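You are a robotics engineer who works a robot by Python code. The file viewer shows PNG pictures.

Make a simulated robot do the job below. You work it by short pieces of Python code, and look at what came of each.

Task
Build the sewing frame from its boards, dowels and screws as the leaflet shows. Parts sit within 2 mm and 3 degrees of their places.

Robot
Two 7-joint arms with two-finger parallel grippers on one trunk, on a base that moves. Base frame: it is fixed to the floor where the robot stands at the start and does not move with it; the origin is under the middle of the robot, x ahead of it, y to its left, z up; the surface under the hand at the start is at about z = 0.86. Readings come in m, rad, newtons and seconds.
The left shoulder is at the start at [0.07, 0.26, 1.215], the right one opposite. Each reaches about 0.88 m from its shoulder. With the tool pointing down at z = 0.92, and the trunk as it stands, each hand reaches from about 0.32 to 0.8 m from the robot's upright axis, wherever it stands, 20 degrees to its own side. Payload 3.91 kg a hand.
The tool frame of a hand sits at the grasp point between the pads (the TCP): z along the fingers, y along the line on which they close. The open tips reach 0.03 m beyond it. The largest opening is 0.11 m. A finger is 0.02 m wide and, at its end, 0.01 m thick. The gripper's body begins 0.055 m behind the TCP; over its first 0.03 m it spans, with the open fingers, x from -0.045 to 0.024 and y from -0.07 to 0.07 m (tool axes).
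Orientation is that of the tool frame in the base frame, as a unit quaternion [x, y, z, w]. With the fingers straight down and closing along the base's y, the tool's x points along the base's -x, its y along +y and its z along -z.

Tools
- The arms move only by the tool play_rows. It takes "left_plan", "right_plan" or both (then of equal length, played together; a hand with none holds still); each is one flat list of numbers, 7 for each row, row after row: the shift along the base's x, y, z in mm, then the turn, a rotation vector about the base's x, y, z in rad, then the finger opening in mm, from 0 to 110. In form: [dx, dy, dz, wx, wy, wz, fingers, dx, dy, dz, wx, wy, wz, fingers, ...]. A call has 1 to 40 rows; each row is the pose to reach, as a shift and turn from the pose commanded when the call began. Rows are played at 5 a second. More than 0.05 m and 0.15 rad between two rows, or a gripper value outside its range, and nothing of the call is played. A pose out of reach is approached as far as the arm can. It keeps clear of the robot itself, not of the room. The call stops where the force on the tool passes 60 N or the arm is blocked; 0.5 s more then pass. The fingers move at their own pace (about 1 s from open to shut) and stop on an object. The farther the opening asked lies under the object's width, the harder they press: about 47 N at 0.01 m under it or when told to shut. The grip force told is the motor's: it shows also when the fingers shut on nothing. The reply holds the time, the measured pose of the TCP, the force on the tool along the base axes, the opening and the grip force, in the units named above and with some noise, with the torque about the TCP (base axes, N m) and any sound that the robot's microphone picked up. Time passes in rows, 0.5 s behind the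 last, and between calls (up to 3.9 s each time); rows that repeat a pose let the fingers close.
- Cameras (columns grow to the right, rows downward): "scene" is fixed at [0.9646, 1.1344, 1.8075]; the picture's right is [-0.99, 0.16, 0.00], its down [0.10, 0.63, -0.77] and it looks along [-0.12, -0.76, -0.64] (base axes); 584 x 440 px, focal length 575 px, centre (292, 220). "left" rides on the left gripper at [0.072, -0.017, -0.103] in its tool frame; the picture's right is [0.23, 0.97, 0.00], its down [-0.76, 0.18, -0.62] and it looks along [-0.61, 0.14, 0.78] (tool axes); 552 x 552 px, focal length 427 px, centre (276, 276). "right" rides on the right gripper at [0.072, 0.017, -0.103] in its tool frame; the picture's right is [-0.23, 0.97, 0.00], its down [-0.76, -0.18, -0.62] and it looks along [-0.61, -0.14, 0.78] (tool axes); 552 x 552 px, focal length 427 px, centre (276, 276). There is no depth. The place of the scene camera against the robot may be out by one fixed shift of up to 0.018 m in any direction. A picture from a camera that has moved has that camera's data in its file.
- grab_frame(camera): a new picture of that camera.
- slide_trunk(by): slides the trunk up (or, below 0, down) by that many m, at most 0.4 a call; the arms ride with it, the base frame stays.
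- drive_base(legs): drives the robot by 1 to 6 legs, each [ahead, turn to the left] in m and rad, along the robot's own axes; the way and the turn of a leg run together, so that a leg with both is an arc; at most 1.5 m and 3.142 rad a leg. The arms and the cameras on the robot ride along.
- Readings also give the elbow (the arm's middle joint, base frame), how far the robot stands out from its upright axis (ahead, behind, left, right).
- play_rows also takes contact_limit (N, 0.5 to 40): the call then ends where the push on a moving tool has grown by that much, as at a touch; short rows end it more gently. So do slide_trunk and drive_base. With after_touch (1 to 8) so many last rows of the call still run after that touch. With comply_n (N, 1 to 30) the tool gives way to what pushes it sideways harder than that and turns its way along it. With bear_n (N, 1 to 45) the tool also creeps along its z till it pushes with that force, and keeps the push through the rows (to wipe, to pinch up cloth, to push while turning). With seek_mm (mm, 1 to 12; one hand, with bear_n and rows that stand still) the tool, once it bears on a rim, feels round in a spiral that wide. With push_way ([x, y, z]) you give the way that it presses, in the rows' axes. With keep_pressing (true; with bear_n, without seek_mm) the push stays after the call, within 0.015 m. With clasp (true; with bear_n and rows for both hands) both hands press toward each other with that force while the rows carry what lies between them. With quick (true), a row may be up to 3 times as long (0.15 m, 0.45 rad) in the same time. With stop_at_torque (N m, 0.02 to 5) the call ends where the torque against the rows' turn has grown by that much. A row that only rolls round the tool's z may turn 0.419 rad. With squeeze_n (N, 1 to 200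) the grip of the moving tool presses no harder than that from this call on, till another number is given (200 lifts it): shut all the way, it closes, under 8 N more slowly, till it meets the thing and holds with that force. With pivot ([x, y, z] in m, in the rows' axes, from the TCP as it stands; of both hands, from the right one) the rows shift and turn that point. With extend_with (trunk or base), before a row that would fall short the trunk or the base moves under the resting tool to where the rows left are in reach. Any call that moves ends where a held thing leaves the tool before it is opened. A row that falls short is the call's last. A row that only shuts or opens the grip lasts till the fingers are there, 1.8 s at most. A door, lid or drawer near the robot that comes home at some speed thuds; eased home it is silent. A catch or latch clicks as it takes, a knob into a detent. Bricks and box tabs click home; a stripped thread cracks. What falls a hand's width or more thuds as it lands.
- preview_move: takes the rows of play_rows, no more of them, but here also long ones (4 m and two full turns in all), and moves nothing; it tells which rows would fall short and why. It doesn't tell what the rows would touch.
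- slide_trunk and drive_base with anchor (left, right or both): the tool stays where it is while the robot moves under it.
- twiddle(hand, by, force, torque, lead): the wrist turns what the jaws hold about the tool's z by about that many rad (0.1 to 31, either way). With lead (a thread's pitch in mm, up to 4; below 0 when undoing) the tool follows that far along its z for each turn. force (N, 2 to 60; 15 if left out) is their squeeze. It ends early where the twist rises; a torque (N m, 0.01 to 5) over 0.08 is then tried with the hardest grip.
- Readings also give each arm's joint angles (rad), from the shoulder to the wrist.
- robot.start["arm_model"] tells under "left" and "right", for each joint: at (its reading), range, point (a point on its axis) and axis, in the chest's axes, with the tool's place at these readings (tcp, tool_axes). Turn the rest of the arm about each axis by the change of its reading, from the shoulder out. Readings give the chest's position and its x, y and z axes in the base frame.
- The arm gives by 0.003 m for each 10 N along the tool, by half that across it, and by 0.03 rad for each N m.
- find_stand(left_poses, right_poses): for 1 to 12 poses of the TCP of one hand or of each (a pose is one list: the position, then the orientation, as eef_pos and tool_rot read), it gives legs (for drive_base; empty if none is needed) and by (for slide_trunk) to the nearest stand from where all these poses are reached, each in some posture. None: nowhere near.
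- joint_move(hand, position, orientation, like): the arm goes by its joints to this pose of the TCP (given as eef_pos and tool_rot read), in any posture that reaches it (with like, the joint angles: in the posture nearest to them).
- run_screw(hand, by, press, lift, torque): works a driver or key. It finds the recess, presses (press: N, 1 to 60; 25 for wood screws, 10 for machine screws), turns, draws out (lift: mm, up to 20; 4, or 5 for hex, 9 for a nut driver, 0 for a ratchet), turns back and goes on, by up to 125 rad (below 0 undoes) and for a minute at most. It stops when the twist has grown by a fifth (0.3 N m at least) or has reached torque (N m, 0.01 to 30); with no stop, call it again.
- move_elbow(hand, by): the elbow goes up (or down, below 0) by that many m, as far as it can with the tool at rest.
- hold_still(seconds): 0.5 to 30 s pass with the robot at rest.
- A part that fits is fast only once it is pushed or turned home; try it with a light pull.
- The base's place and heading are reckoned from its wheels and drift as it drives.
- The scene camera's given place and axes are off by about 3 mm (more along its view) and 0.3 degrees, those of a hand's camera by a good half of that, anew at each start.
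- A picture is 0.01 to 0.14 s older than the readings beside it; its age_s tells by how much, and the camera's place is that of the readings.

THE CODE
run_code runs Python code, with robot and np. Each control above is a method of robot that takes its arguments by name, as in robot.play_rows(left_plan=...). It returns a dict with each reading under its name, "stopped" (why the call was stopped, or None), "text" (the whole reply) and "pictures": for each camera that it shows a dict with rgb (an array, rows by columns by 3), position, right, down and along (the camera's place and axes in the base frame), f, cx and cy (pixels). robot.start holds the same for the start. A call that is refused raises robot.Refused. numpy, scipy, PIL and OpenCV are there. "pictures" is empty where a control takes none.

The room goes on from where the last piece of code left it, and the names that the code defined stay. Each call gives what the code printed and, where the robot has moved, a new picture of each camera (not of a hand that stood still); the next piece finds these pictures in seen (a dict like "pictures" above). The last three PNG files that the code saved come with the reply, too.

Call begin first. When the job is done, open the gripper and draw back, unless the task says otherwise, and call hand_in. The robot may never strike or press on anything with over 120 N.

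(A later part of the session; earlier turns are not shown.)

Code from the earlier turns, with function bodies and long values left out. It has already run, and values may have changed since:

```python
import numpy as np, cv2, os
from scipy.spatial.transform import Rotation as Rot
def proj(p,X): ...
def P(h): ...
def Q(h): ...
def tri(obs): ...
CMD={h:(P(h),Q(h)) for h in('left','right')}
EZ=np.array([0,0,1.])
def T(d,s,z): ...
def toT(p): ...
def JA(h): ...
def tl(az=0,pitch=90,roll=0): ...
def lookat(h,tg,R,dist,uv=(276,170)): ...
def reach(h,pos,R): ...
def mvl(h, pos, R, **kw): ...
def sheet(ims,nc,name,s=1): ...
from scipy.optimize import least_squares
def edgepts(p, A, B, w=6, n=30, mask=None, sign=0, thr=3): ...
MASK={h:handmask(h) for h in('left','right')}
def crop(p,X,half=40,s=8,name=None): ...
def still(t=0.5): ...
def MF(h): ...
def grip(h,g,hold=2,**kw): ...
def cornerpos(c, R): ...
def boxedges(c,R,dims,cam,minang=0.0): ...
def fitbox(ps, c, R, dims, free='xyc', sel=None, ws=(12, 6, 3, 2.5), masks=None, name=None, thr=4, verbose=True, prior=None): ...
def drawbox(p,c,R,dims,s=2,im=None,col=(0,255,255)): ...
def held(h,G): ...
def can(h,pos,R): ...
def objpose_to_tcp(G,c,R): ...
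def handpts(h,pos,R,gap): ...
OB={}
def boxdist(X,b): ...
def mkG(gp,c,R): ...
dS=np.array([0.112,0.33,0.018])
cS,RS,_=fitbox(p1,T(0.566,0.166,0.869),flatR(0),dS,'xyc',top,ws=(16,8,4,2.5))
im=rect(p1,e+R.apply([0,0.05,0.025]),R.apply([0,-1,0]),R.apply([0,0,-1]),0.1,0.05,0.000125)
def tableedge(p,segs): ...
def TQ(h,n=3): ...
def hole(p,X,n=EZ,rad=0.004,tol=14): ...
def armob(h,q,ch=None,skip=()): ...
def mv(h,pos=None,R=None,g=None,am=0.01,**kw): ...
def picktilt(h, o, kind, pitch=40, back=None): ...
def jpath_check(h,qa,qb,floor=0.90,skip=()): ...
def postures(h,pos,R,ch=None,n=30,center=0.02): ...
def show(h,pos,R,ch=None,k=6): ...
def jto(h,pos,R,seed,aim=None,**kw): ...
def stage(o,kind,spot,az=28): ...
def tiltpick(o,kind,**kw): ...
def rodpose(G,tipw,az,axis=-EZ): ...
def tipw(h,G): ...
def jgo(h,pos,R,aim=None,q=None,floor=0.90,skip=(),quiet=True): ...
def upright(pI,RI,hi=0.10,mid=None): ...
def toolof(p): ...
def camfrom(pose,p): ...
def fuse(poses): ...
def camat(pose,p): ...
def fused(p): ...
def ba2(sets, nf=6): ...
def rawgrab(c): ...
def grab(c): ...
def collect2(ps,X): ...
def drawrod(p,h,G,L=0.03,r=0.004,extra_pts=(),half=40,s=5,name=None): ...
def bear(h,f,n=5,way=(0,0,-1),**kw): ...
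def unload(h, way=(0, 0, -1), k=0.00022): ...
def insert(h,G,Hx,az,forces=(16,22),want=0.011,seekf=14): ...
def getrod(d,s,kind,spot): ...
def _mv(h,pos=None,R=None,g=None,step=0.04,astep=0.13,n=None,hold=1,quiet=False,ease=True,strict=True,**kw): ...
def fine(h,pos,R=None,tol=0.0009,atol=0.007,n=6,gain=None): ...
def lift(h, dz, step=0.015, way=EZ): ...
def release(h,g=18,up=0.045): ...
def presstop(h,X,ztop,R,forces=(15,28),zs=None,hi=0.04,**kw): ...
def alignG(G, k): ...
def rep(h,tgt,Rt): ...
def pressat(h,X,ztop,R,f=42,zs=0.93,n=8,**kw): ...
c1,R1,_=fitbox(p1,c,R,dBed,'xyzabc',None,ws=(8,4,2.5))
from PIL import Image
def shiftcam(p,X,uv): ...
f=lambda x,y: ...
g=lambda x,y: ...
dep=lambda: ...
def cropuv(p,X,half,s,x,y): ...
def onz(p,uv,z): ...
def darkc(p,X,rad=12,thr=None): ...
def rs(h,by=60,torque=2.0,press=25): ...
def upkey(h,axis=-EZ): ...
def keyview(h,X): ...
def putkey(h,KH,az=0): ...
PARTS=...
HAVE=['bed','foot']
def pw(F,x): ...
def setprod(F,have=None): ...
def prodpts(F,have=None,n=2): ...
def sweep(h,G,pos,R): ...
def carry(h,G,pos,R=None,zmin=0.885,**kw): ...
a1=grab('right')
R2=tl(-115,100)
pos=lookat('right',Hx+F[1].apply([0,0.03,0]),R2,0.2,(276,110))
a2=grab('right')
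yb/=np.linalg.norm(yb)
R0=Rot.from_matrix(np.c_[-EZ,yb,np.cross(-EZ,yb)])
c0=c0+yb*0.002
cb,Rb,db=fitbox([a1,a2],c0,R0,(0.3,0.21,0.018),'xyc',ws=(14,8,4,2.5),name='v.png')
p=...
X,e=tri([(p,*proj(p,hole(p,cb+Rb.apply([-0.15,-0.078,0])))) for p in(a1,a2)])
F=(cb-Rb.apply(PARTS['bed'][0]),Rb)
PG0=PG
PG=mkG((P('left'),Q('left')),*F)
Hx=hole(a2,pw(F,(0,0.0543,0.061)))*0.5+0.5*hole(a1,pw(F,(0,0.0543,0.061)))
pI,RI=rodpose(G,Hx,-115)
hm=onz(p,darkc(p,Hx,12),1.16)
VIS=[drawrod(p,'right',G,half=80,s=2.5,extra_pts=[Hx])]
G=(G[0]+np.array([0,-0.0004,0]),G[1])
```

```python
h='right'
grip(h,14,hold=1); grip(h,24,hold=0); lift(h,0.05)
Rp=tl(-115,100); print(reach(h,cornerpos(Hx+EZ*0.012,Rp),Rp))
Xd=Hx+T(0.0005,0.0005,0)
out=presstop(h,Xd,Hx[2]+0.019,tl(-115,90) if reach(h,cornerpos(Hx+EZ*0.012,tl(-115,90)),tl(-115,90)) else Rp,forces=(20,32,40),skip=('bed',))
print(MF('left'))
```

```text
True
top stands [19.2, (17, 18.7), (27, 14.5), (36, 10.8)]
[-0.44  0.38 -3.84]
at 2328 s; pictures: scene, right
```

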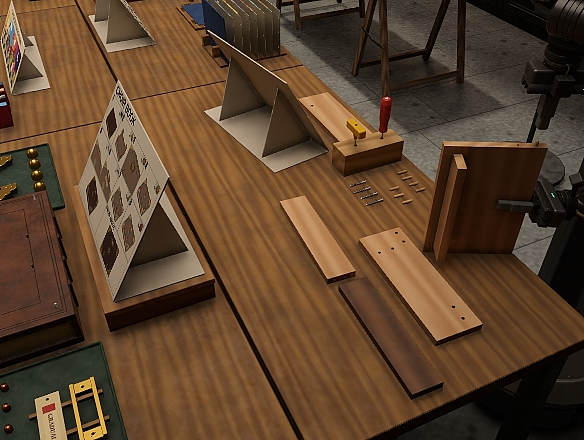

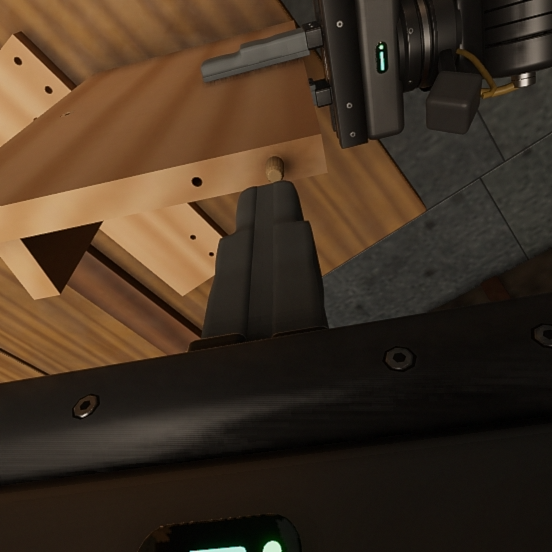

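```python
out=presstop(h,Xd,Hx[2]+0.011,tl(-115,90),forces=(30,40,45,45),skip=('bed',),hi=0.03)
out=presstop(h,Xd+F[1].apply([0,0.02,0]),Hx[2],tl(-115,90),forces=(10,),skip=('bed',),hi=0.03)
```

```text
top stands [11.5, (23, 11.0), (38, 10.6), (43, 8.9), (45, 8.9)]
top stands [-0.7, (9, -0.7)]
at 2351 s; pictures: scene, right
```

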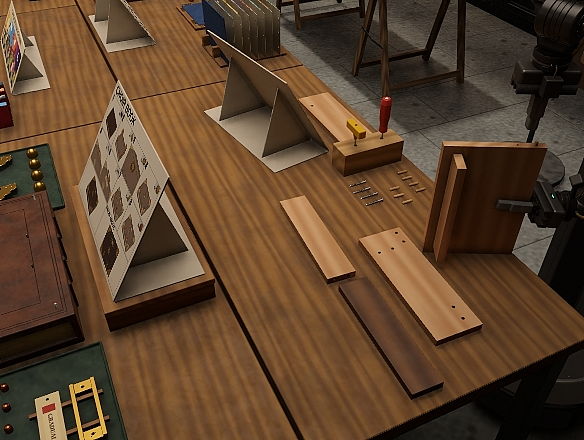

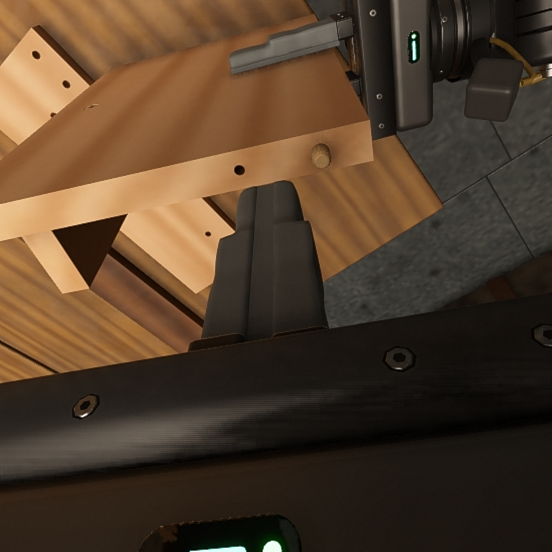

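```python
mv(h,CMD[h][0]+EZ*0.02,quiet=True)
mv(h,T(0.42,-0.06,1.26),tl(-60,90),quiet=True)
mv(h,T(0.45,-0.14,1.18),tl(0,80),quiet=True)
print(carry('left',PG,T(0.33,0.20,1.07),tl(-25,0,0),zmin=0.86))
print(carry('left',PG,T(0.33,0.24,1.08),tl(-12,0,-90)))
print(carry('left',PG,T(0.33,0.26,1.08),tl(-5,0,-179.9),hold=2)); still(); print(MF('left'),JA('left'))
print(reach('left',T(0.584,0.061,1.028),tl(0,0,-180)),can('left',T(0.584,0.061,1.06),tl(0,0,-180)))
```

```text
{'z0': np.float64(0.858), 'zmin': np.float64(0.861), 'z1': np.float64(0.915), 'hand': np.float64(0.176), 'arm': np.float64(0.24), 'ob': np.float64(0.325)}
{'z0': np.float64(0.915), 'zmin': np.float64(0.915), 'z1': np.float64(1.019), 'hand': np.float64(0.195), 'arm': np.float64(0.241), 'ob': np.float64(0.301)}
{'z0': np.float64(1.019), 'zmin': np.float64(0.93), 'z1': np.float64(0.931), 'hand': np.float64(0.186), 'arm': np.float64(0.247), 'ob': np.float64(0.316)}
[ 0.34  0.04 -9.48] [-0.014  0.316 -0.646  2.293  0.45  -0.564  0.003]
True (True, 'every row is in reach')
at 2369 s; pictures: scene, right, left
```

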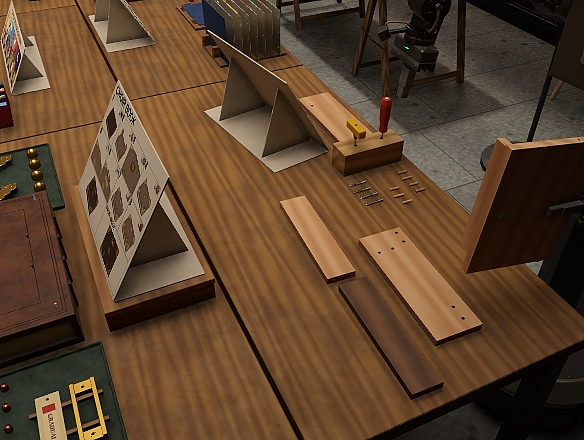

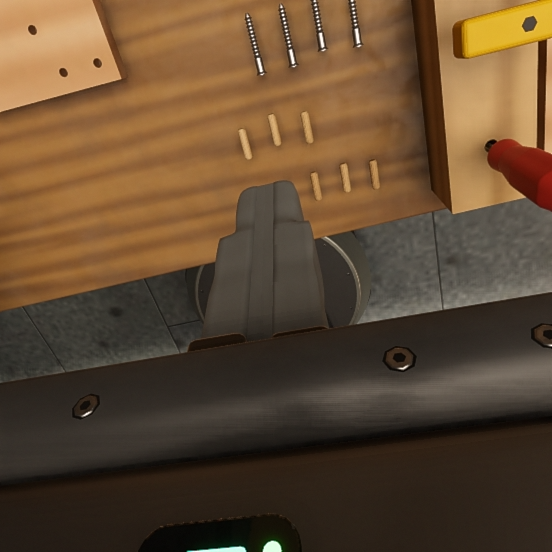

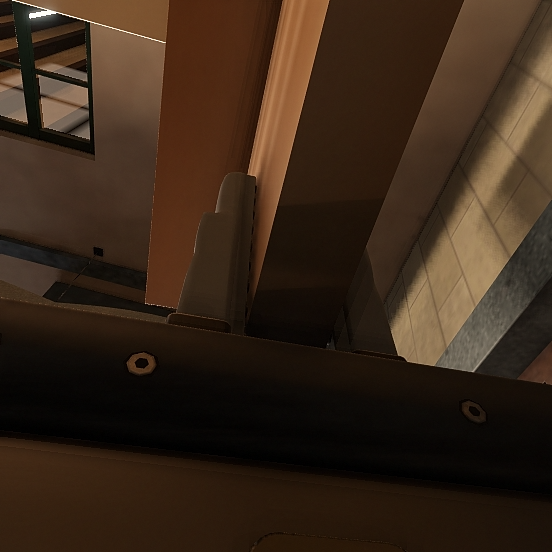

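```python
l1=grab('left'); robot.hold_still(seconds=4); l2=grab('left')
def drawprod(p,F,s=2,have=None,col=(0,255,255)):
    im=cv2.resize(p['rgb'],None,fx=s,fy=s,interpolation=cv2.INTER_CUBIC); im=np.clip(255*(im/255.)**0.7,0,255).astype(np.uint8).copy()
    for k in (HAVE if have is None else have):
        c=pw(F,PARTS[k][0]); dm=np.array(PARTS[k][1])
        for a,b in boxedges(c,F[1],dm,p['position']):
            A,B=c+F[1].apply(a*dm/2),c+F[1].apply(b*dm/2)
            for t in np.linspace(0,1,max(4,int(np.linalg.norm(B-A)/0.004))):
                X=A+(B-A)*t
                if (X-p['position'])@p['along']>0.02:
                    u=proj(p,X)
                    if np.abs(u).max()<2000: cv2.circle(im,tuple(np.round((u+0.5)*s-0.5).astype(int)),1,col,-1)
    return im
F=(l2['tool'][0]+l2['tool'][1].apply(PG[0]),l2['tool'][1]*PG[1])
Image.fromarray(drawprod(l2,F)).save('v.png')
d=np.abs(l1['rgb'].astype(int)-l2['rgb']).sum(2); Image.fromarray(np.clip(d*3,0,255).astype(np.uint8)).save('v2.png')
```

```text
at 2374 s; pictures: scene, v.png, v2.png
```

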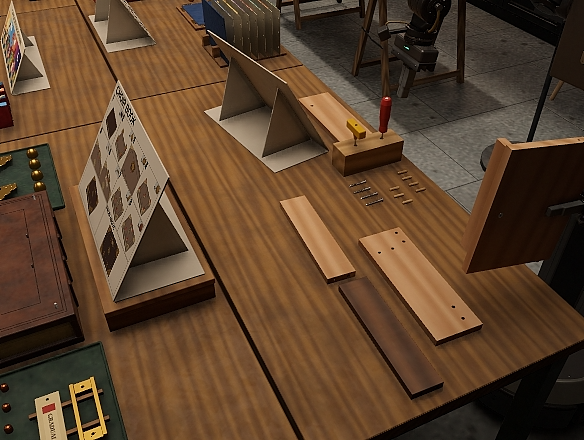

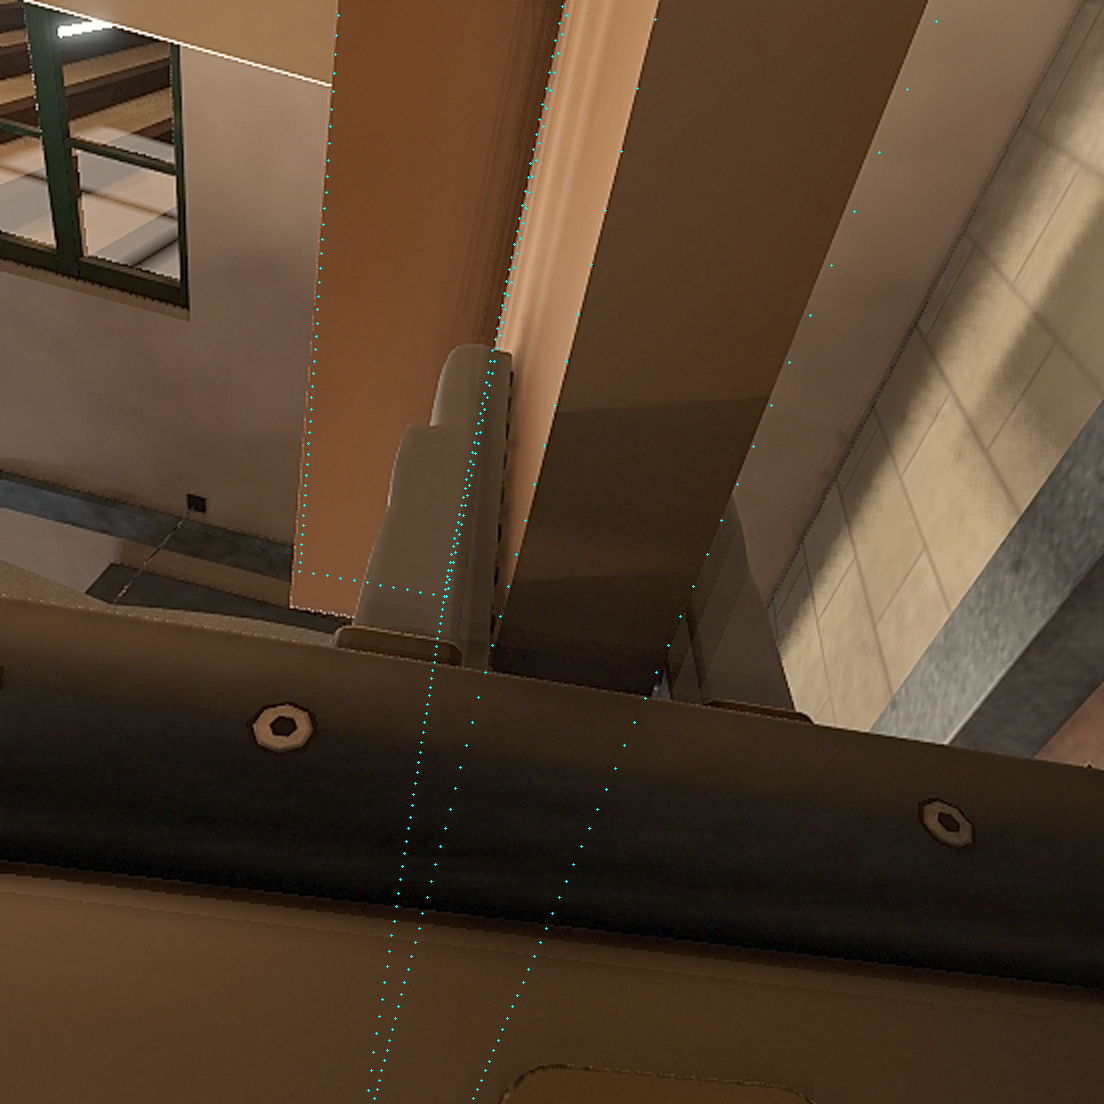

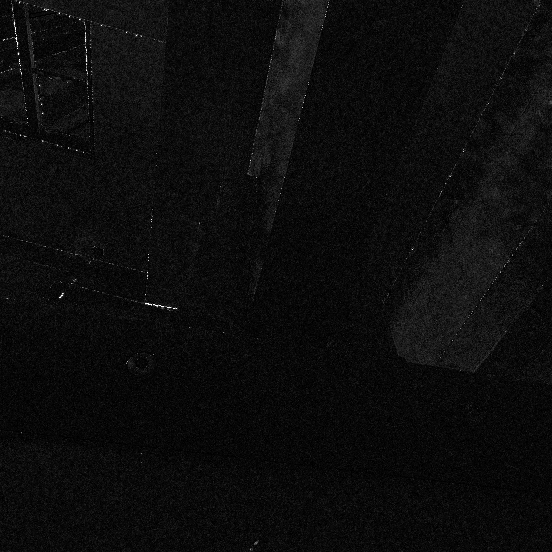

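```python
R=tl(15,72); Xs=T(0.57,0.05,0.878); pos=lookat(h,Xs,R,0.25,(276,140)); print(toT(pos),reach(h,pos,R))
mvl(h,pos,R,g=100,quiet=True,hold=3); s1=grab(h)
R=tl(55,20); Xs=pw(F,(0.08,0.12,0.05)); pos=lookat(h,Xs,R,0.42,(276,130)); print(toT(pos),reach(h,pos,R))
Image.fromarray(drawbox(s1,cS,RS,dS)).save('v.png')
```

```text
[0.5455 0.0402 1.0068] True
[0.2472 0.0309 1.1757] False
at 2377 s; pictures: scene, right, v.png
```

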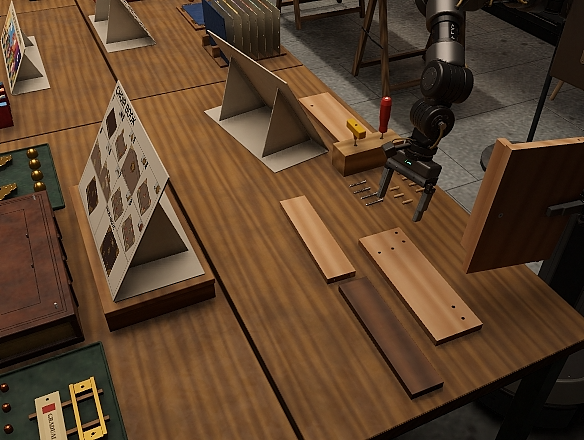

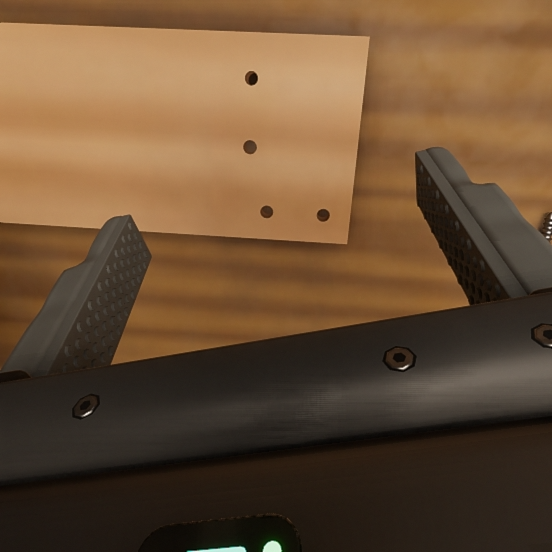

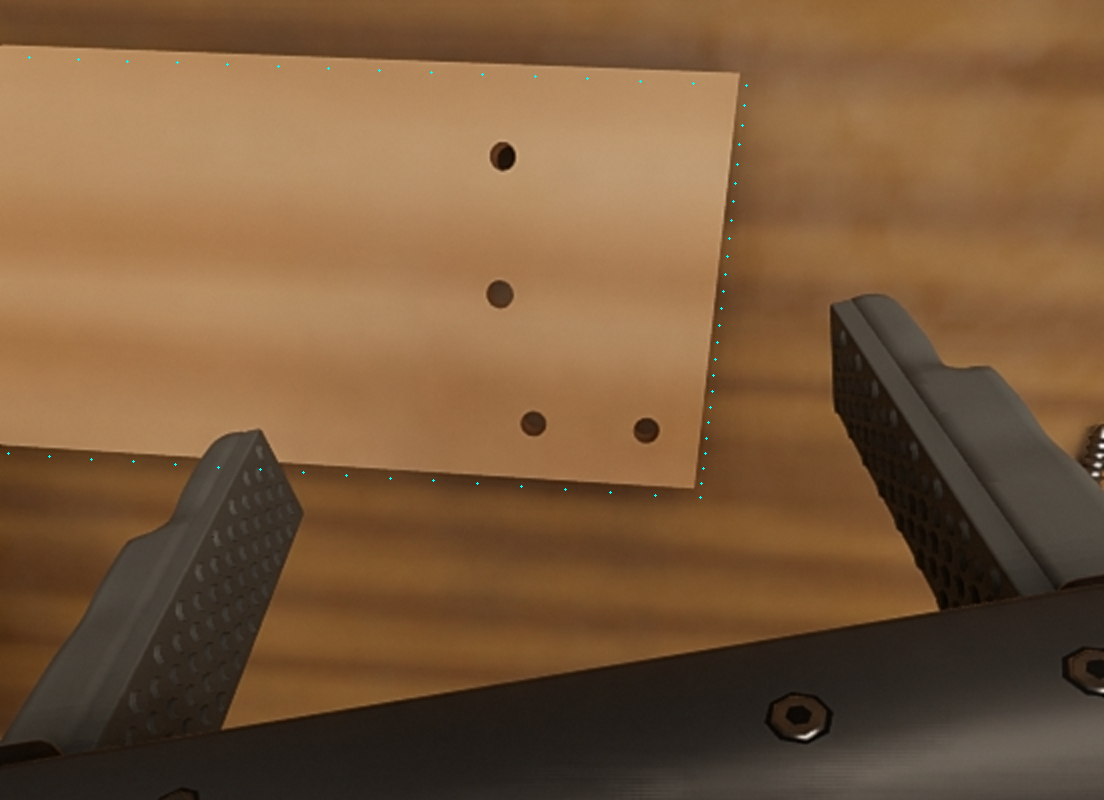

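```python
cS,RS,_=fitbox([s1],cS,RS,(0.1125,0.33,0.018),'xyc',ws=(10,5,2.5))
def sidept(Y,Z): return cS+RS.apply([Y-0.05625,Z-0.165,0.009])
HS={k:hole(s1,sidept(*v)) for k,v in dict(r1=(0.0173,0.016),r2=(0.0173,0.0501),bd=(0.0543,0.0613),bs=(0.0903,0.0613)).items()}
for k,v in HS.items(): print(k,toT(v),((RS.inv().apply(v-cS)+[0.05625,0.165,0])*1000).round(1))
mvl(h,T(0.46,-0.06,1.10),tl(-30,85),quiet=True)
R=tl(-100,125); Xs=pw(F,(0.08,0.13,0.05)); pos=lookat(h,Xs,R,0.42,(276,170)); print(toT(pos),reach(h,pos,R))
mv(h,pos,R,g=110,quiet=True,hold=3); b1=grab(h)
Image.fromarray(drawprod(b1,held('left',PG))).save('v.png')
```

```text
box c [0.5688 0.1668 0.869 ] x [ 1.     -0.0029  0.    ] dims [112.5 330.   18. ] n 72 med 0.17 inl 0.99
r1 [0.5298 0.0179 0.878 ] [17.6 16.   9. ]
r2 [0.5299 0.0518 0.878 ] [17.6 50.   9. ]
bd [0.5669 0.0627 0.878 ] [54.6 60.9  9. ]
bs [0.6027 0.0626 0.878 ] [90.4 60.9  9. ]
[0.3256 0.0122 1.1858] True
at 2383 s; pictures: scene, right, v.png
```

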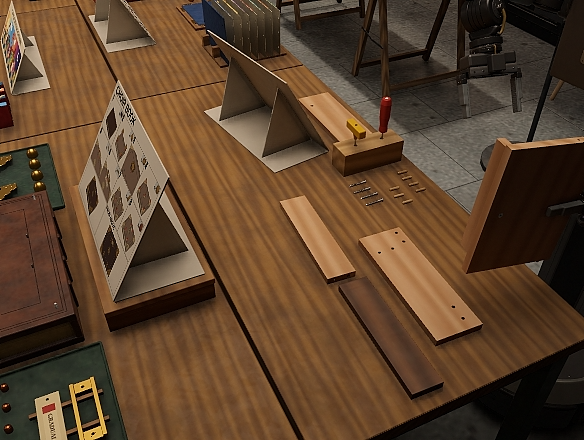

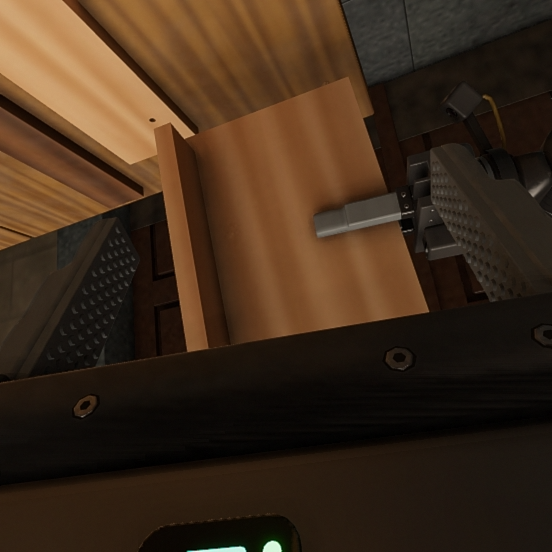

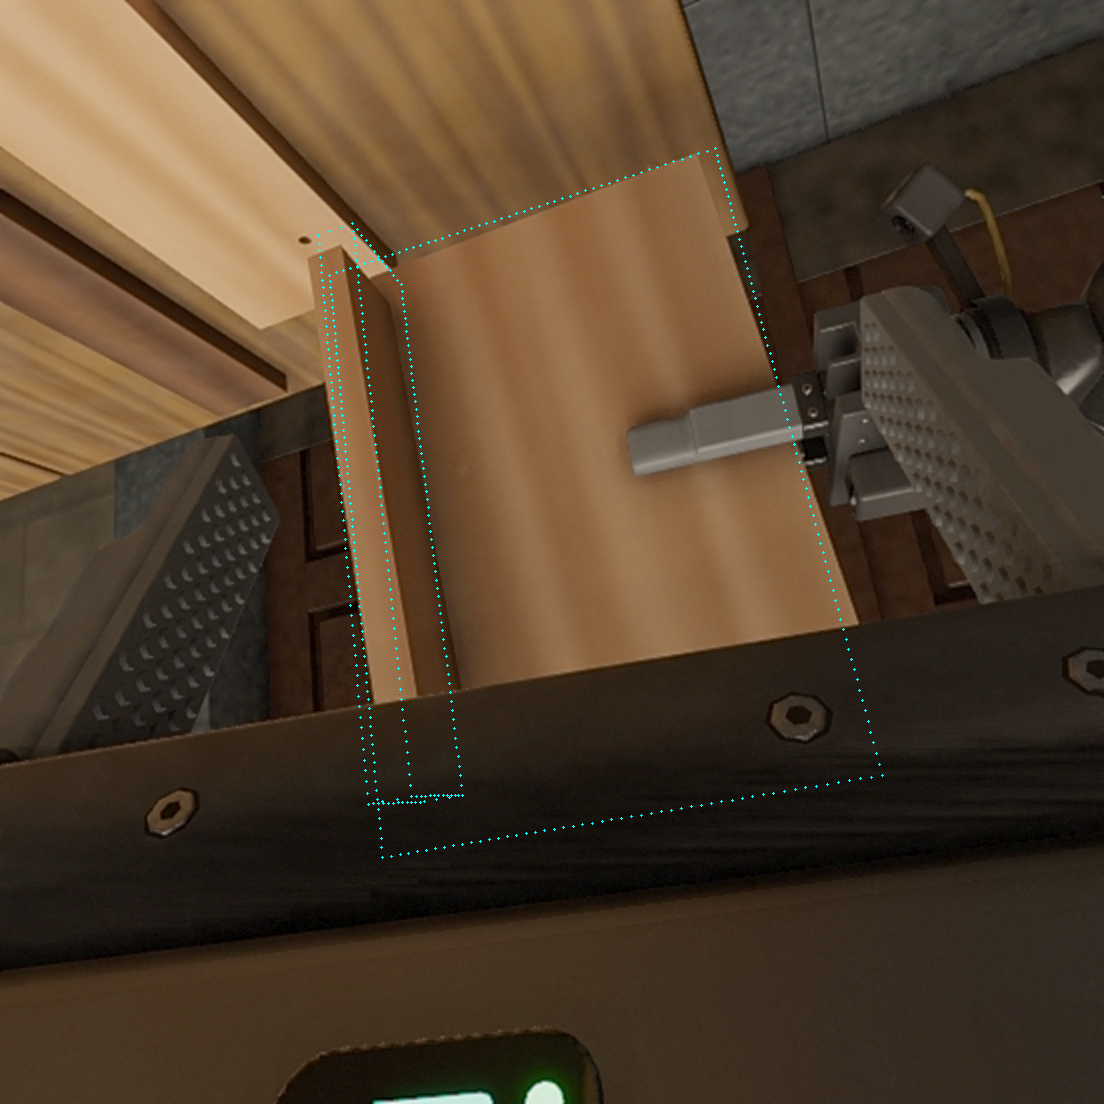

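```python
def occl(F,X,cam,have):
    # True where the point is hidden by a box of the product
    out=np.zeros(len(X),bool)
    for k in have:
        c=np.array(PARTS[k][0]); hd=np.array(PARTS[k][1])/2-0.0004
        a=F[1].inv().apply(X-F[0])-c; b=F[1].inv().apply(cam-F[0])-c; d=b-a; d[np.abs(d)<1e-9]=1e-9
        t1=(-hd-a)/d; t2=(hd-a)/d; tn=np.minimum(t1,t2).max(1); tf=np.maximum(t1,t2).min(1); out|=(tn<tf)&(tf>0.002)&(tn<1)
    return out
def fitprod(ps,F,free='xyzabc',ws=(12,6,3,2.5),have=None,about=None,thr=4,prior=0.02,name=None,verbose=True,local=False):
    have=HAVE if have is None else have; ps=ps if isinstance(ps,list) else [ps]; idx=['xyzabc'.index(f) for f in free]
    cc=pw(F,(0.15,0.07,0.06)) if about is None else np.array(about); B=F[1] if local else Rot.identity()
    def unp(z):
        v=np.zeros(6); v[idx]=z; dR=Rot.from_rotvec(B.apply(v[3:])); return (cc+B.apply(v[:3])+dR.apply(F[0]-cc),dR*F[1])
    z=np.zeros(len(idx)); sc=np.array([0.001]*3+[0.005]*3)[idx]
    for w in ws:
        F1=unp(z); data=[]
        for p in ps:
            mk=MASK.get(p['cam'])
            for k in have:
                c=np.array(PARTS[k][0]); dm=np.array(PARTS[k][1])
                for a,b in boxedges(pw(F1,c),F1[1],dm,p['position']):
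                    a=c+a*dm/2; b=c+b*dm/2; ts=np.linspace(0,1,41); X=pw(F1,a+ts[:,None]*(b-a)); ok=((X-p['position'])@p['along']>0.03)
                    if ok.sum()<3: continue
                    uv=proj(p,X[ok]); ins=np.zeros(41,bool); ins[ok]=(uv>-30).all(1)&(uv<np.array(p['rgb'].shape[1::-1])+30).all(1)
                    if ins.sum()<3: continue
                    a,b=a+ts[ins][0]*(b-a),a+ts[ins][-1]*(b-a); A,Bq=pw(F1,a),pw(F1,b); L=np.linalg.norm(proj(p,A)-proj(p,Bq))
                    if L<8: continue
                    E=edgepts(p,A,Bq,w,n=int(np.clip(L/8,4,40)),mask=mk,thr=thr)
                    if len(E): E=E[~occl(F1,A+E[:,3:4]*(Bq-A),p['position'],have)]
                    if len(E): data.append((p,a,b,E))
        def res(z):
            F1=unp(z); out=[]
            for p,a,b,E in data:
                A,Bq=proj(p,pw(F1,a)),proj(p,pw(F1,b)); t=(Bq-A)/np.linalg.norm(Bq-A); out.append((E[:,:2]-A)@[-t[1],t[0]])
            return np.concatenate(out+[z/sc*prior])
        s=least_squares(res,z,loss='cauchy',f_scale=max(0.4,w/5),x_scale=sc); z=s.x
    F1=unp(z); r=s.fun[:-len(z)]
    if verbose: print('fit',dict(zip(free,[round(float(v*(1000 if f in 'xyz' else 57.3)),1) for f,v in zip(free,z)])),'n',len(r),'med %.2f'%np.median(np.abs(r)),'inl %.2f'%np.mean(np.abs(r)<1))
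    if name: sheet([drawprod(p,F1,s=2 if len(ps)==1 else 1.5,have=have) for p in ps],min(2,len(ps)),name)
    return F1
def drawprod(p,F,s=2,have=None,col=(0,255,255)):
    have=HAVE if have is None else have
    im=cv2.resize(p['rgb'],None,fx=s,fy=s,interpolation=cv2.INTER_CUBIC); im=np.clip(255*(im/255.)**0.7,0,255).astype(np.uint8).copy()
    for k in have:
        c=pw(F,PARTS[k][0]); dm=np.array(PARTS[k][1])
        for a,b in boxedges(c,F[1],dm,p['position']):
            A,B=c+F[1].apply(a*dm/2),c+F[1].apply(b*dm/2); X=A+(B-A)*np.linspace(0,1,max(4,int(np.linalg.norm(B-A)/0.004)))[:,None]
            X=X[((X-p['position'])@p['along']>0.02)&~occl(F,X,p['position'],have)]
            if len(X):
                for u in np.atleast_2d(proj(p,X)):
                    if np.abs(u).max()<2000: cv2.circle(im,tuple(int(t) for t in np.round(u*s-0.5)),1,col,-1)
    return im
l2=grab('left'); gp=l2['tool']; F0=(gp[0]+gp[1].apply(PG[0]),gp[1]*PG[1]); cc=pw(F0,(0.15,0.068,0.061))
best=None
for ang in(-4,4):
    dR=Rot.from_rotvec(F0[1].apply([0,0,np.radians(ang)])); Fi=(cc+dR.apply(F0[0]-cc),dR*F0[1]); print(ang,proj(l2,pw(Fi,(0.28,0.2023,0))))
```

```text
-4 [145.6634 303.3308]
4 [153.1144 266.9473]
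at 2384 s; pictures: scene
```

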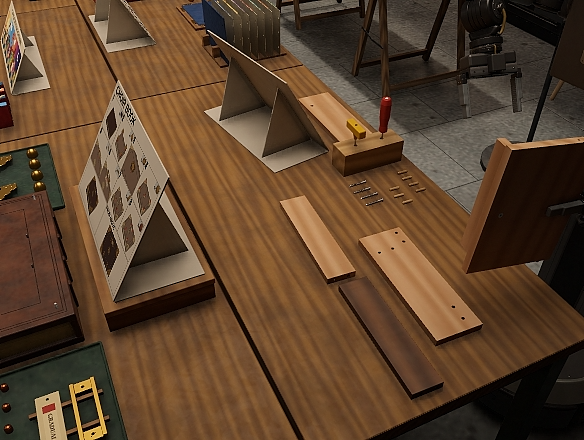

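```python
dR=Rot.from_rotvec(F0[1].apply([0,0,np.radians(-4)])); Fi=(cc+dR.apply(F0[0]-cc),dR*F0[1])
F=fitprod([b1,l2],Fi,'xyzabc',ws=(8,5,3,2.5),about=cc,local=True,name='v.png',prior=0.1)
PG=mkG(gp,*F); setprod(F); print(toT(F[1].apply([1,0,0])),toT(F[1].apply([0,1,0])))
```

```text
fit {'x': 0.3, 'y': 0.2, 'z': 0.3, 'a': -0.3, 'b': 0.0, 'c': 0.4} n 234 med 0.14 inl 0.93
[-0.0858  0.0036  0.9963] [ 0.9914 -0.0986  0.0858]
at 2384 s; pictures: v.png
```

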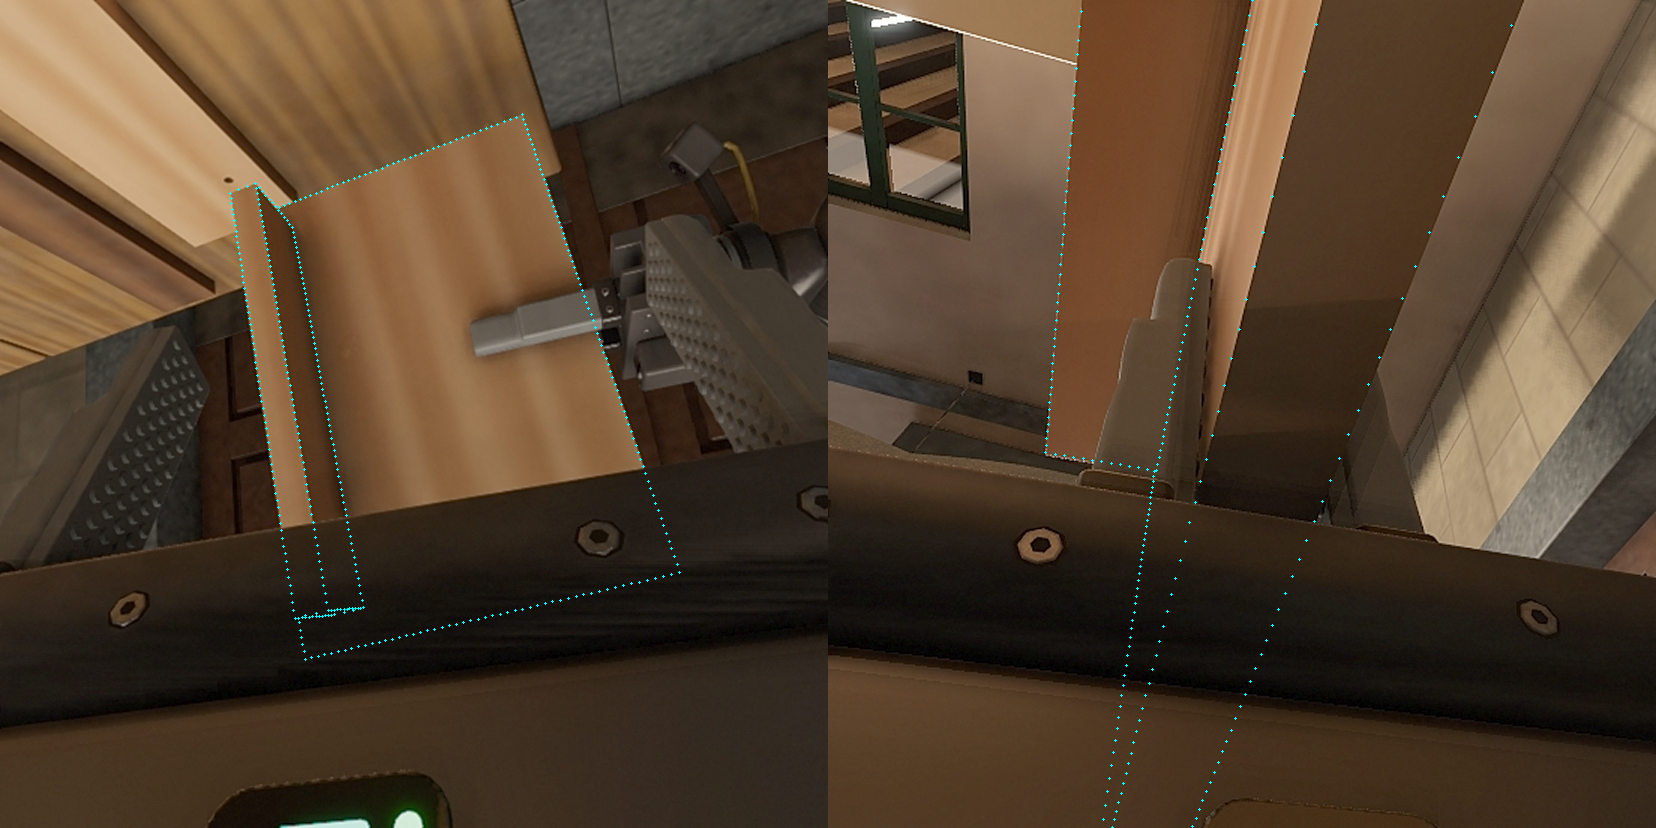

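```python
yS=RS.apply([1,0,0]); zS=RS.apply([0,1,0]); Rt_=Rot.from_matrix(np.c_[EZ,yS,np.cross(EZ,yS)]); print(toT(Rt_.apply([0,0,1])))
Ft=(HS['bd']-Rt_.apply([0,0.0543,0.061]),Rt_)
mv(h,T(0.40,-0.13,1.20),quiet=True)
pL,RL=objpose_to_tcp(PG,*Ft); print(toT(pL),toT(RL.apply([0,0,1])))
print(carry('left',PG,CMD['left'][0]+T(0.08,-0.02,0),RL))
print(carry('left',PG,pL+EZ*0.05,RL)); print(carry('left',PG,pL+EZ*0.026,RL,hold=3)); still(); print(MF('left'),JA('left'))
for az,pit,pos in[(-110,130,T(0.54,-0.08,0.93)),(-120,130,T(0.52,-0.08,0.93)),(-130,130,T(0.50,-0.07,0.93))]:
    R=tl(az,pit); X=handpts(h,pos,R,0.11); Y=handpts('left',P('left'),Q('left'),0.018)
    print(az,reach(h,pos,R),X[:,2].min().round(3),{k:round(float(boxdist(X,b).min()),3) for k,b in OB.items()},np.linalg.norm(X[:,None]-Y[None],axis=2).min().round(3))
```

```text
[0.0029 1.     0.    ]
[0.5845 0.0628 1.0259] [ 0.9965 -0.0004 -0.0841]
{'z0': np.float64(0.93), 'zmin': np.float64(0.93), 'z1': np.float64(0.932), 'hand': np.float64(0.298), 'arm': np.float64(0.384), 'ob': np.float64(0.435)}
{'z0': np.float64(0.932), 'zmin': np.float64(0.928), 'z1': np.float64(0.928), 'hand': np.float64(0.185), 'arm': np.float64(0.292), 'ob': np.float64(0.312)}
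{'z0': np.float64(0.928), 'zmin': np.float64(0.904), 'z1': np.float64(0.904), 'hand': np.float64(0.186), 'arm': np.float64(0.291), 'ob': np.float64(0.312)}
[-0.33 -0.3  -9.38] [ 0.675 -0.241 -1.007  1.101  0.721 -0.466  0.265]
-110 True 0.901 {'block': 0.05, 'red': 0.083, 'key': 0.032, 'bed': 0.1, 'foot': 0.128} 0.08
-120 True 0.901 {'block': 0.06, 'red': 0.065, 'key': 0.043, 'bed': 0.1, 'foot': 0.152} 0.069
-130 True 0.901 {'block': 0.082, 'red': 0.072, 'key': 0.079, 'bed': 0.095, 'foot': 0.172} 0.053
at 2392 s; pictures: scene, right, left
```

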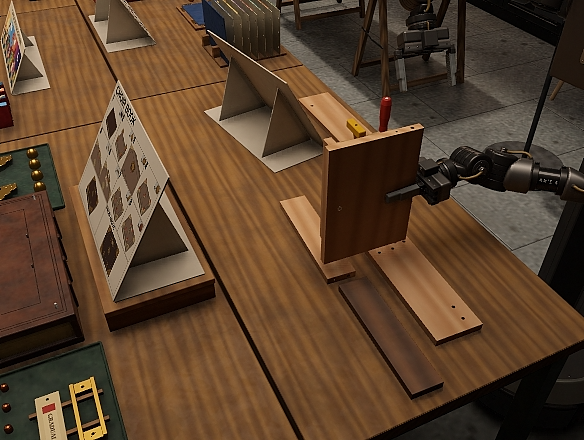

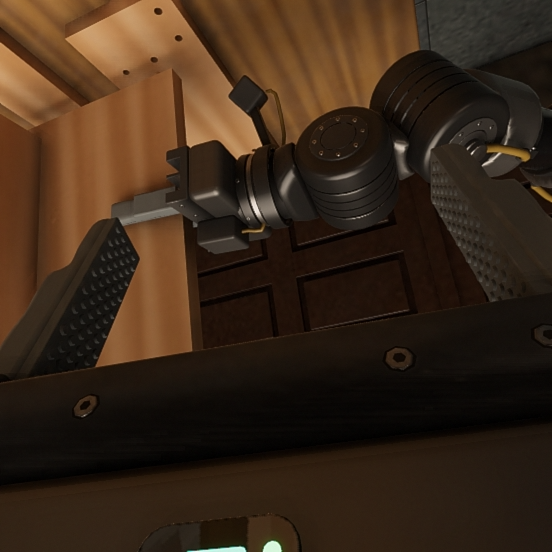

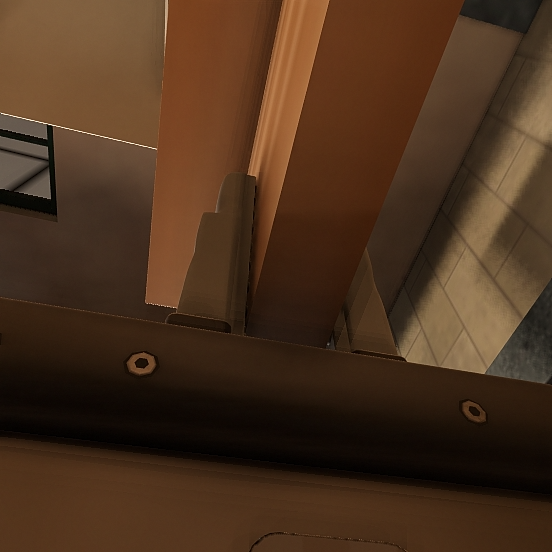

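```python
R=tl(-120,130)
mv(h,T(0.52,-0.06,1.12),R,quiet=True); mv(h,T(0.52,-0.06,0.925),R,quiet=True,hold=3)
c1=grab(h); l1=grab('left'); F=held('left',PG)
F=fitprod([c1,l1],F,'xyzabc',ws=(8,5,3,2.5),local=True,prior=0.15)
im=drawprod(c1,F); 
for X in[HS['bd'],HS['bs'],pw(F,(-0.01,0.0543,0.061))]: cv2.circle(im,tuple(int(t) for t in proj(c1,X)*2),2,(255,0,0),-1)
Image.fromarray(im).save('v.png'); print('dowel-hole',toT(pw(F,(-0.01,0.0543,0.061))-HS['bd'])*1000,np.degrees(toT((F[1]*Ft[1].inv()).as_rotvec())))
```

```text
Traceback (most recent call last):
  File "code178", line 2, in <module>
    mv(h,T(0.52,-0.06,1.12),R,quiet=True); mv(h,T(0.52,-0.06,0.925),R,quiet=True,hold=3)
    ~~^^^^^^^^^^^^^^^^^^^^^^^^^^^^^^^^^^^
  File "code99", line 18, in mv
    return _mv_ob(h,pos,R,g,**kw)
  File "code69", line 34, in mv
    if min(dd[1:])<min(0.03,dd[0]-0.002): raise Bad('hand near other hand %.3f'%min(dd))
                                          ^^^^^^^^^^^^^^^^^^^^^^^^^^^^^^^^^^^^^^^^^^^^^^
Bad: hand near other hand 0.020
at 2392 s; pictures: none, as the robot has not moved
```

```python
grip(h,70,hold=0)
mv(h,T(0.53,-0.085,1.15),R,quiet=True); mv(h,T(0.53,-0.075,0.925),R,quiet=True,hold=3)
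c1=grab(h); l1=grab('left'); F=held('left',PG)
F=fitprod([c1,l1],F,'xyzabc',ws=(8,5,3,2.5),local=True,prior=0.15)
im=drawprod(c1,F); 
for X in[HS['bd'],HS['bs'],pw(F,(-0.01,0.0543,0.061))]: cv2.circle(im,tuple(int(t) for t in proj(c1,X)*2),2,(255,0,0),-1)
Image.fromarray(im).save('v.png'); print('dowel-hole',toT(pw(F,(-0.01,0.0543,0.061))-HS['bd'])*1000,np.degrees(toT((F[1]*Ft[1].inv()).as_rotvec())))
```

```text
fit {'x': 1.0, 'y': -1.3, 'z': 1.1, 'a': 0.0, 'b': -0.0, 'c': 0.1} n 143 med 0.15 inl 0.91
dowel-hole [-4.5421  1.582  18.0796] [-0.0844  0.3729  0.0511]
at 2399 s; pictures: scene, right, v.png
```

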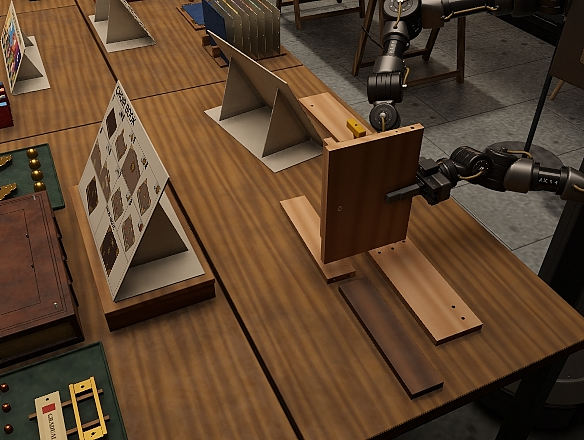

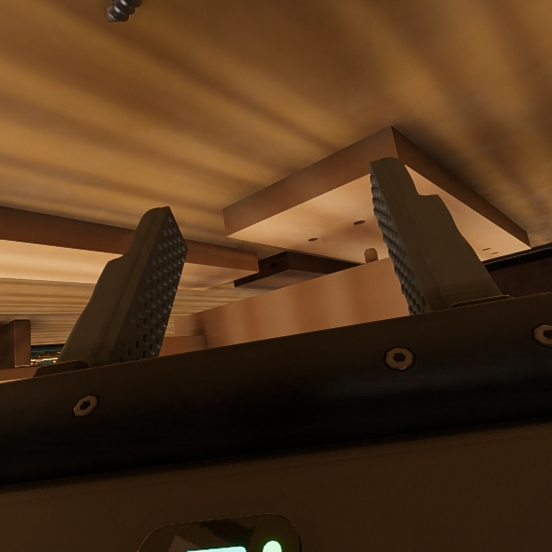

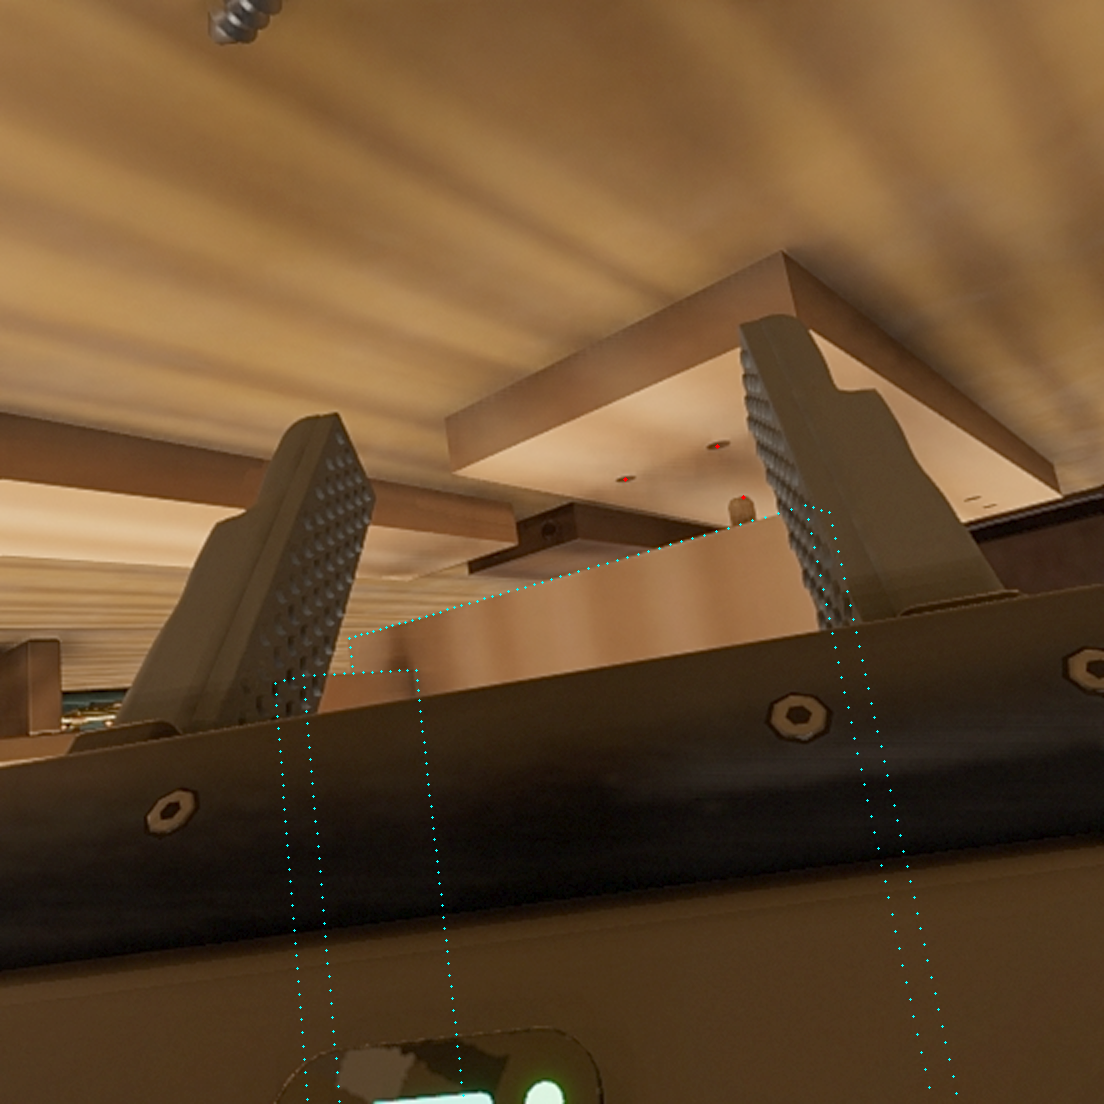

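```python
print(toT(P('left')-CMD['left'][0])*1000,toT(P('left')-pL)*1000)
def look6():
    global F
    c1=grab('right'); l1=grab('left'); gp=l1['tool']
    F=fitprod([c1,l1],(gp[0]+gp[1].apply(PG[0]),gp[1]*PG[1]),'xyzabc',ws=(5,3,2.5),local=True,prior=0.15)
    Xd=pw(F,(-0.01,0.0543,0.061)); im=crop(c1,HS['bd'],50,8).copy(); u0=proj(c1,HS['bd'])-50
    for X in[HS['bd'],HS['bs'],Xd]: cv2.circle(im,tuple(int(t) for t in (proj(c1,X)-u0)*8),3,(255,0,0),-1)
    Image.fromarray(im).save('v.png'); e=Xd-HS['bd']; print('dowel-hole',(toT(e)*1000).round(1),np.degrees(toT((F[1]*Ft[1].inv()).as_rotvec())).round(2)); return e
PG=mkG(l1['tool'],*F)
e=pw(F,(-0.01,0.0543,0.061))-HS['bd']
_mv('left',CMD['left'][0]-e+EZ*0.005,n=3,hold=4,quiet=True); grip(h,90,hold=1)
e=look6()
```

```text
[-0.4853  0.376   0.1352] [-2.2563  0.7058 26.9172]
fit {'x': 0.6, 'y': 1.2, 'z': 0.1, 'a': -0.1, 'b': 0.1, 'c': -0.1} n 155 med 0.16 inl 0.89
dowel-hole [ 3.5 -0.4  4.1] [ 0.01  0.34 -0.  ]
at 2403 s; pictures: scene, right, left, v.png
```

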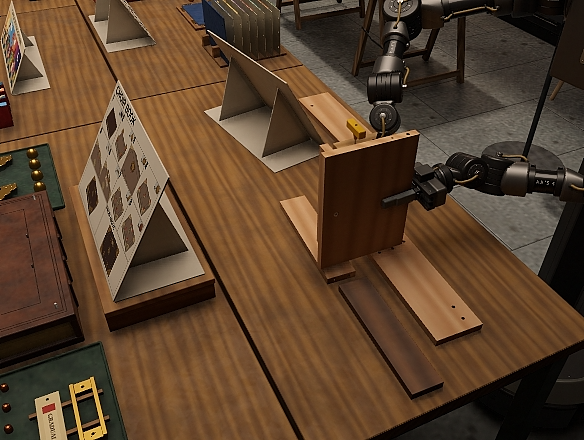

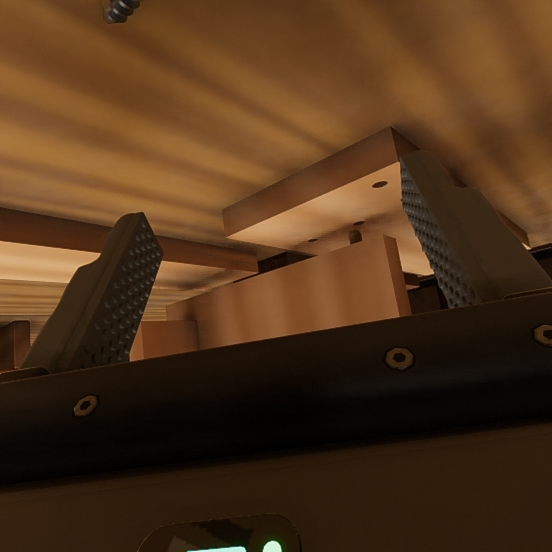

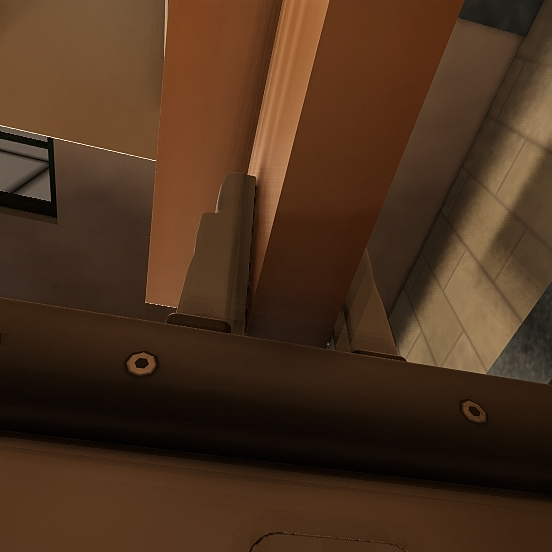

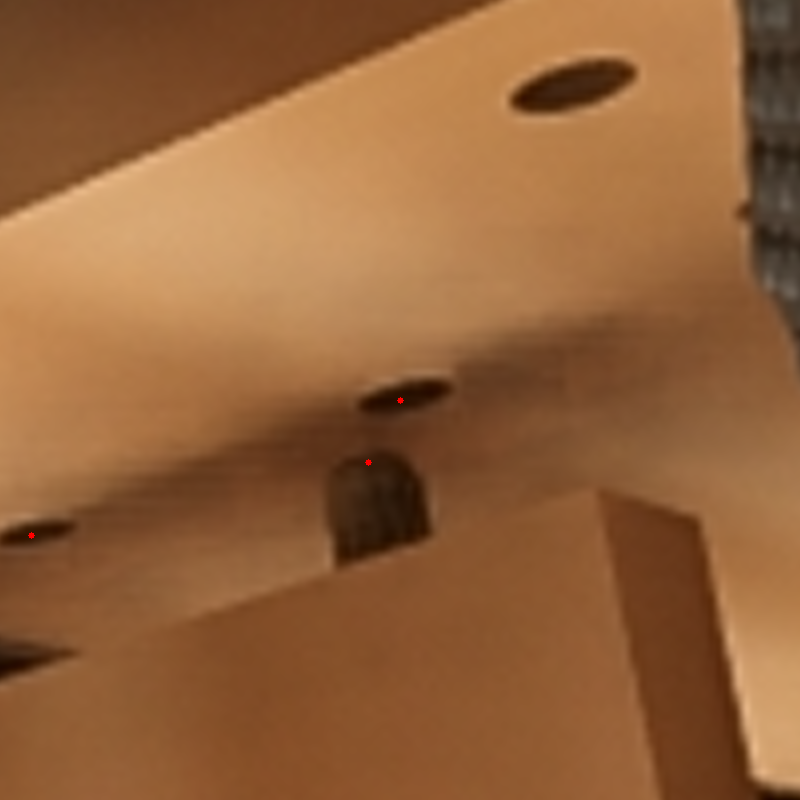

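```python
for i in range(4):
    e[2]=0
    if np.linalg.norm(e)<0.0008: break
    _mv('left',CMD['left'][0]-e*0.65,n=2,hold=5,quiet=True); e=look6()
```

```text
fit {'x': -1.2, 'y': 1.0, 'z': 0.1, 'a': -0.1, 'b': -0.0, 'c': -0.4} n 157 med 0.23 inl 0.87
dowel-hole [2.9 1.2 3.6] [-0.12 -0.03  0.03]
fit {'x': 0.4, 'y': 1.5, 'z': 0.1, 'a': -0.1, 'b': 0.1, 'c': -0.1} n 148 med 0.17 inl 0.95
dowel-hole [1.2 0.  4.6] [-0.02  0.26 -0.  ]
fit {'x': -0.1, 'y': 0.7, 'z': 0.1, 'a': -0.0, 'b': 0.1, 'c': -0.1} n 166 med 0.23 inl 0.91
dowel-hole [-0.6 -0.8  3.5] [-0.08  0.33  0.01]
fit {'x': -0.9, 'y': 1.2, 'z': 0.1, 'a': -0.1, 'b': 0.0, 'c': -0.3} n 154 med 0.23 inl 0.91
dowel-hole [-0.1  0.4  3.6] [-0.06  0.07  0.01]
at 2415 s; pictures: scene, left, v.png
```

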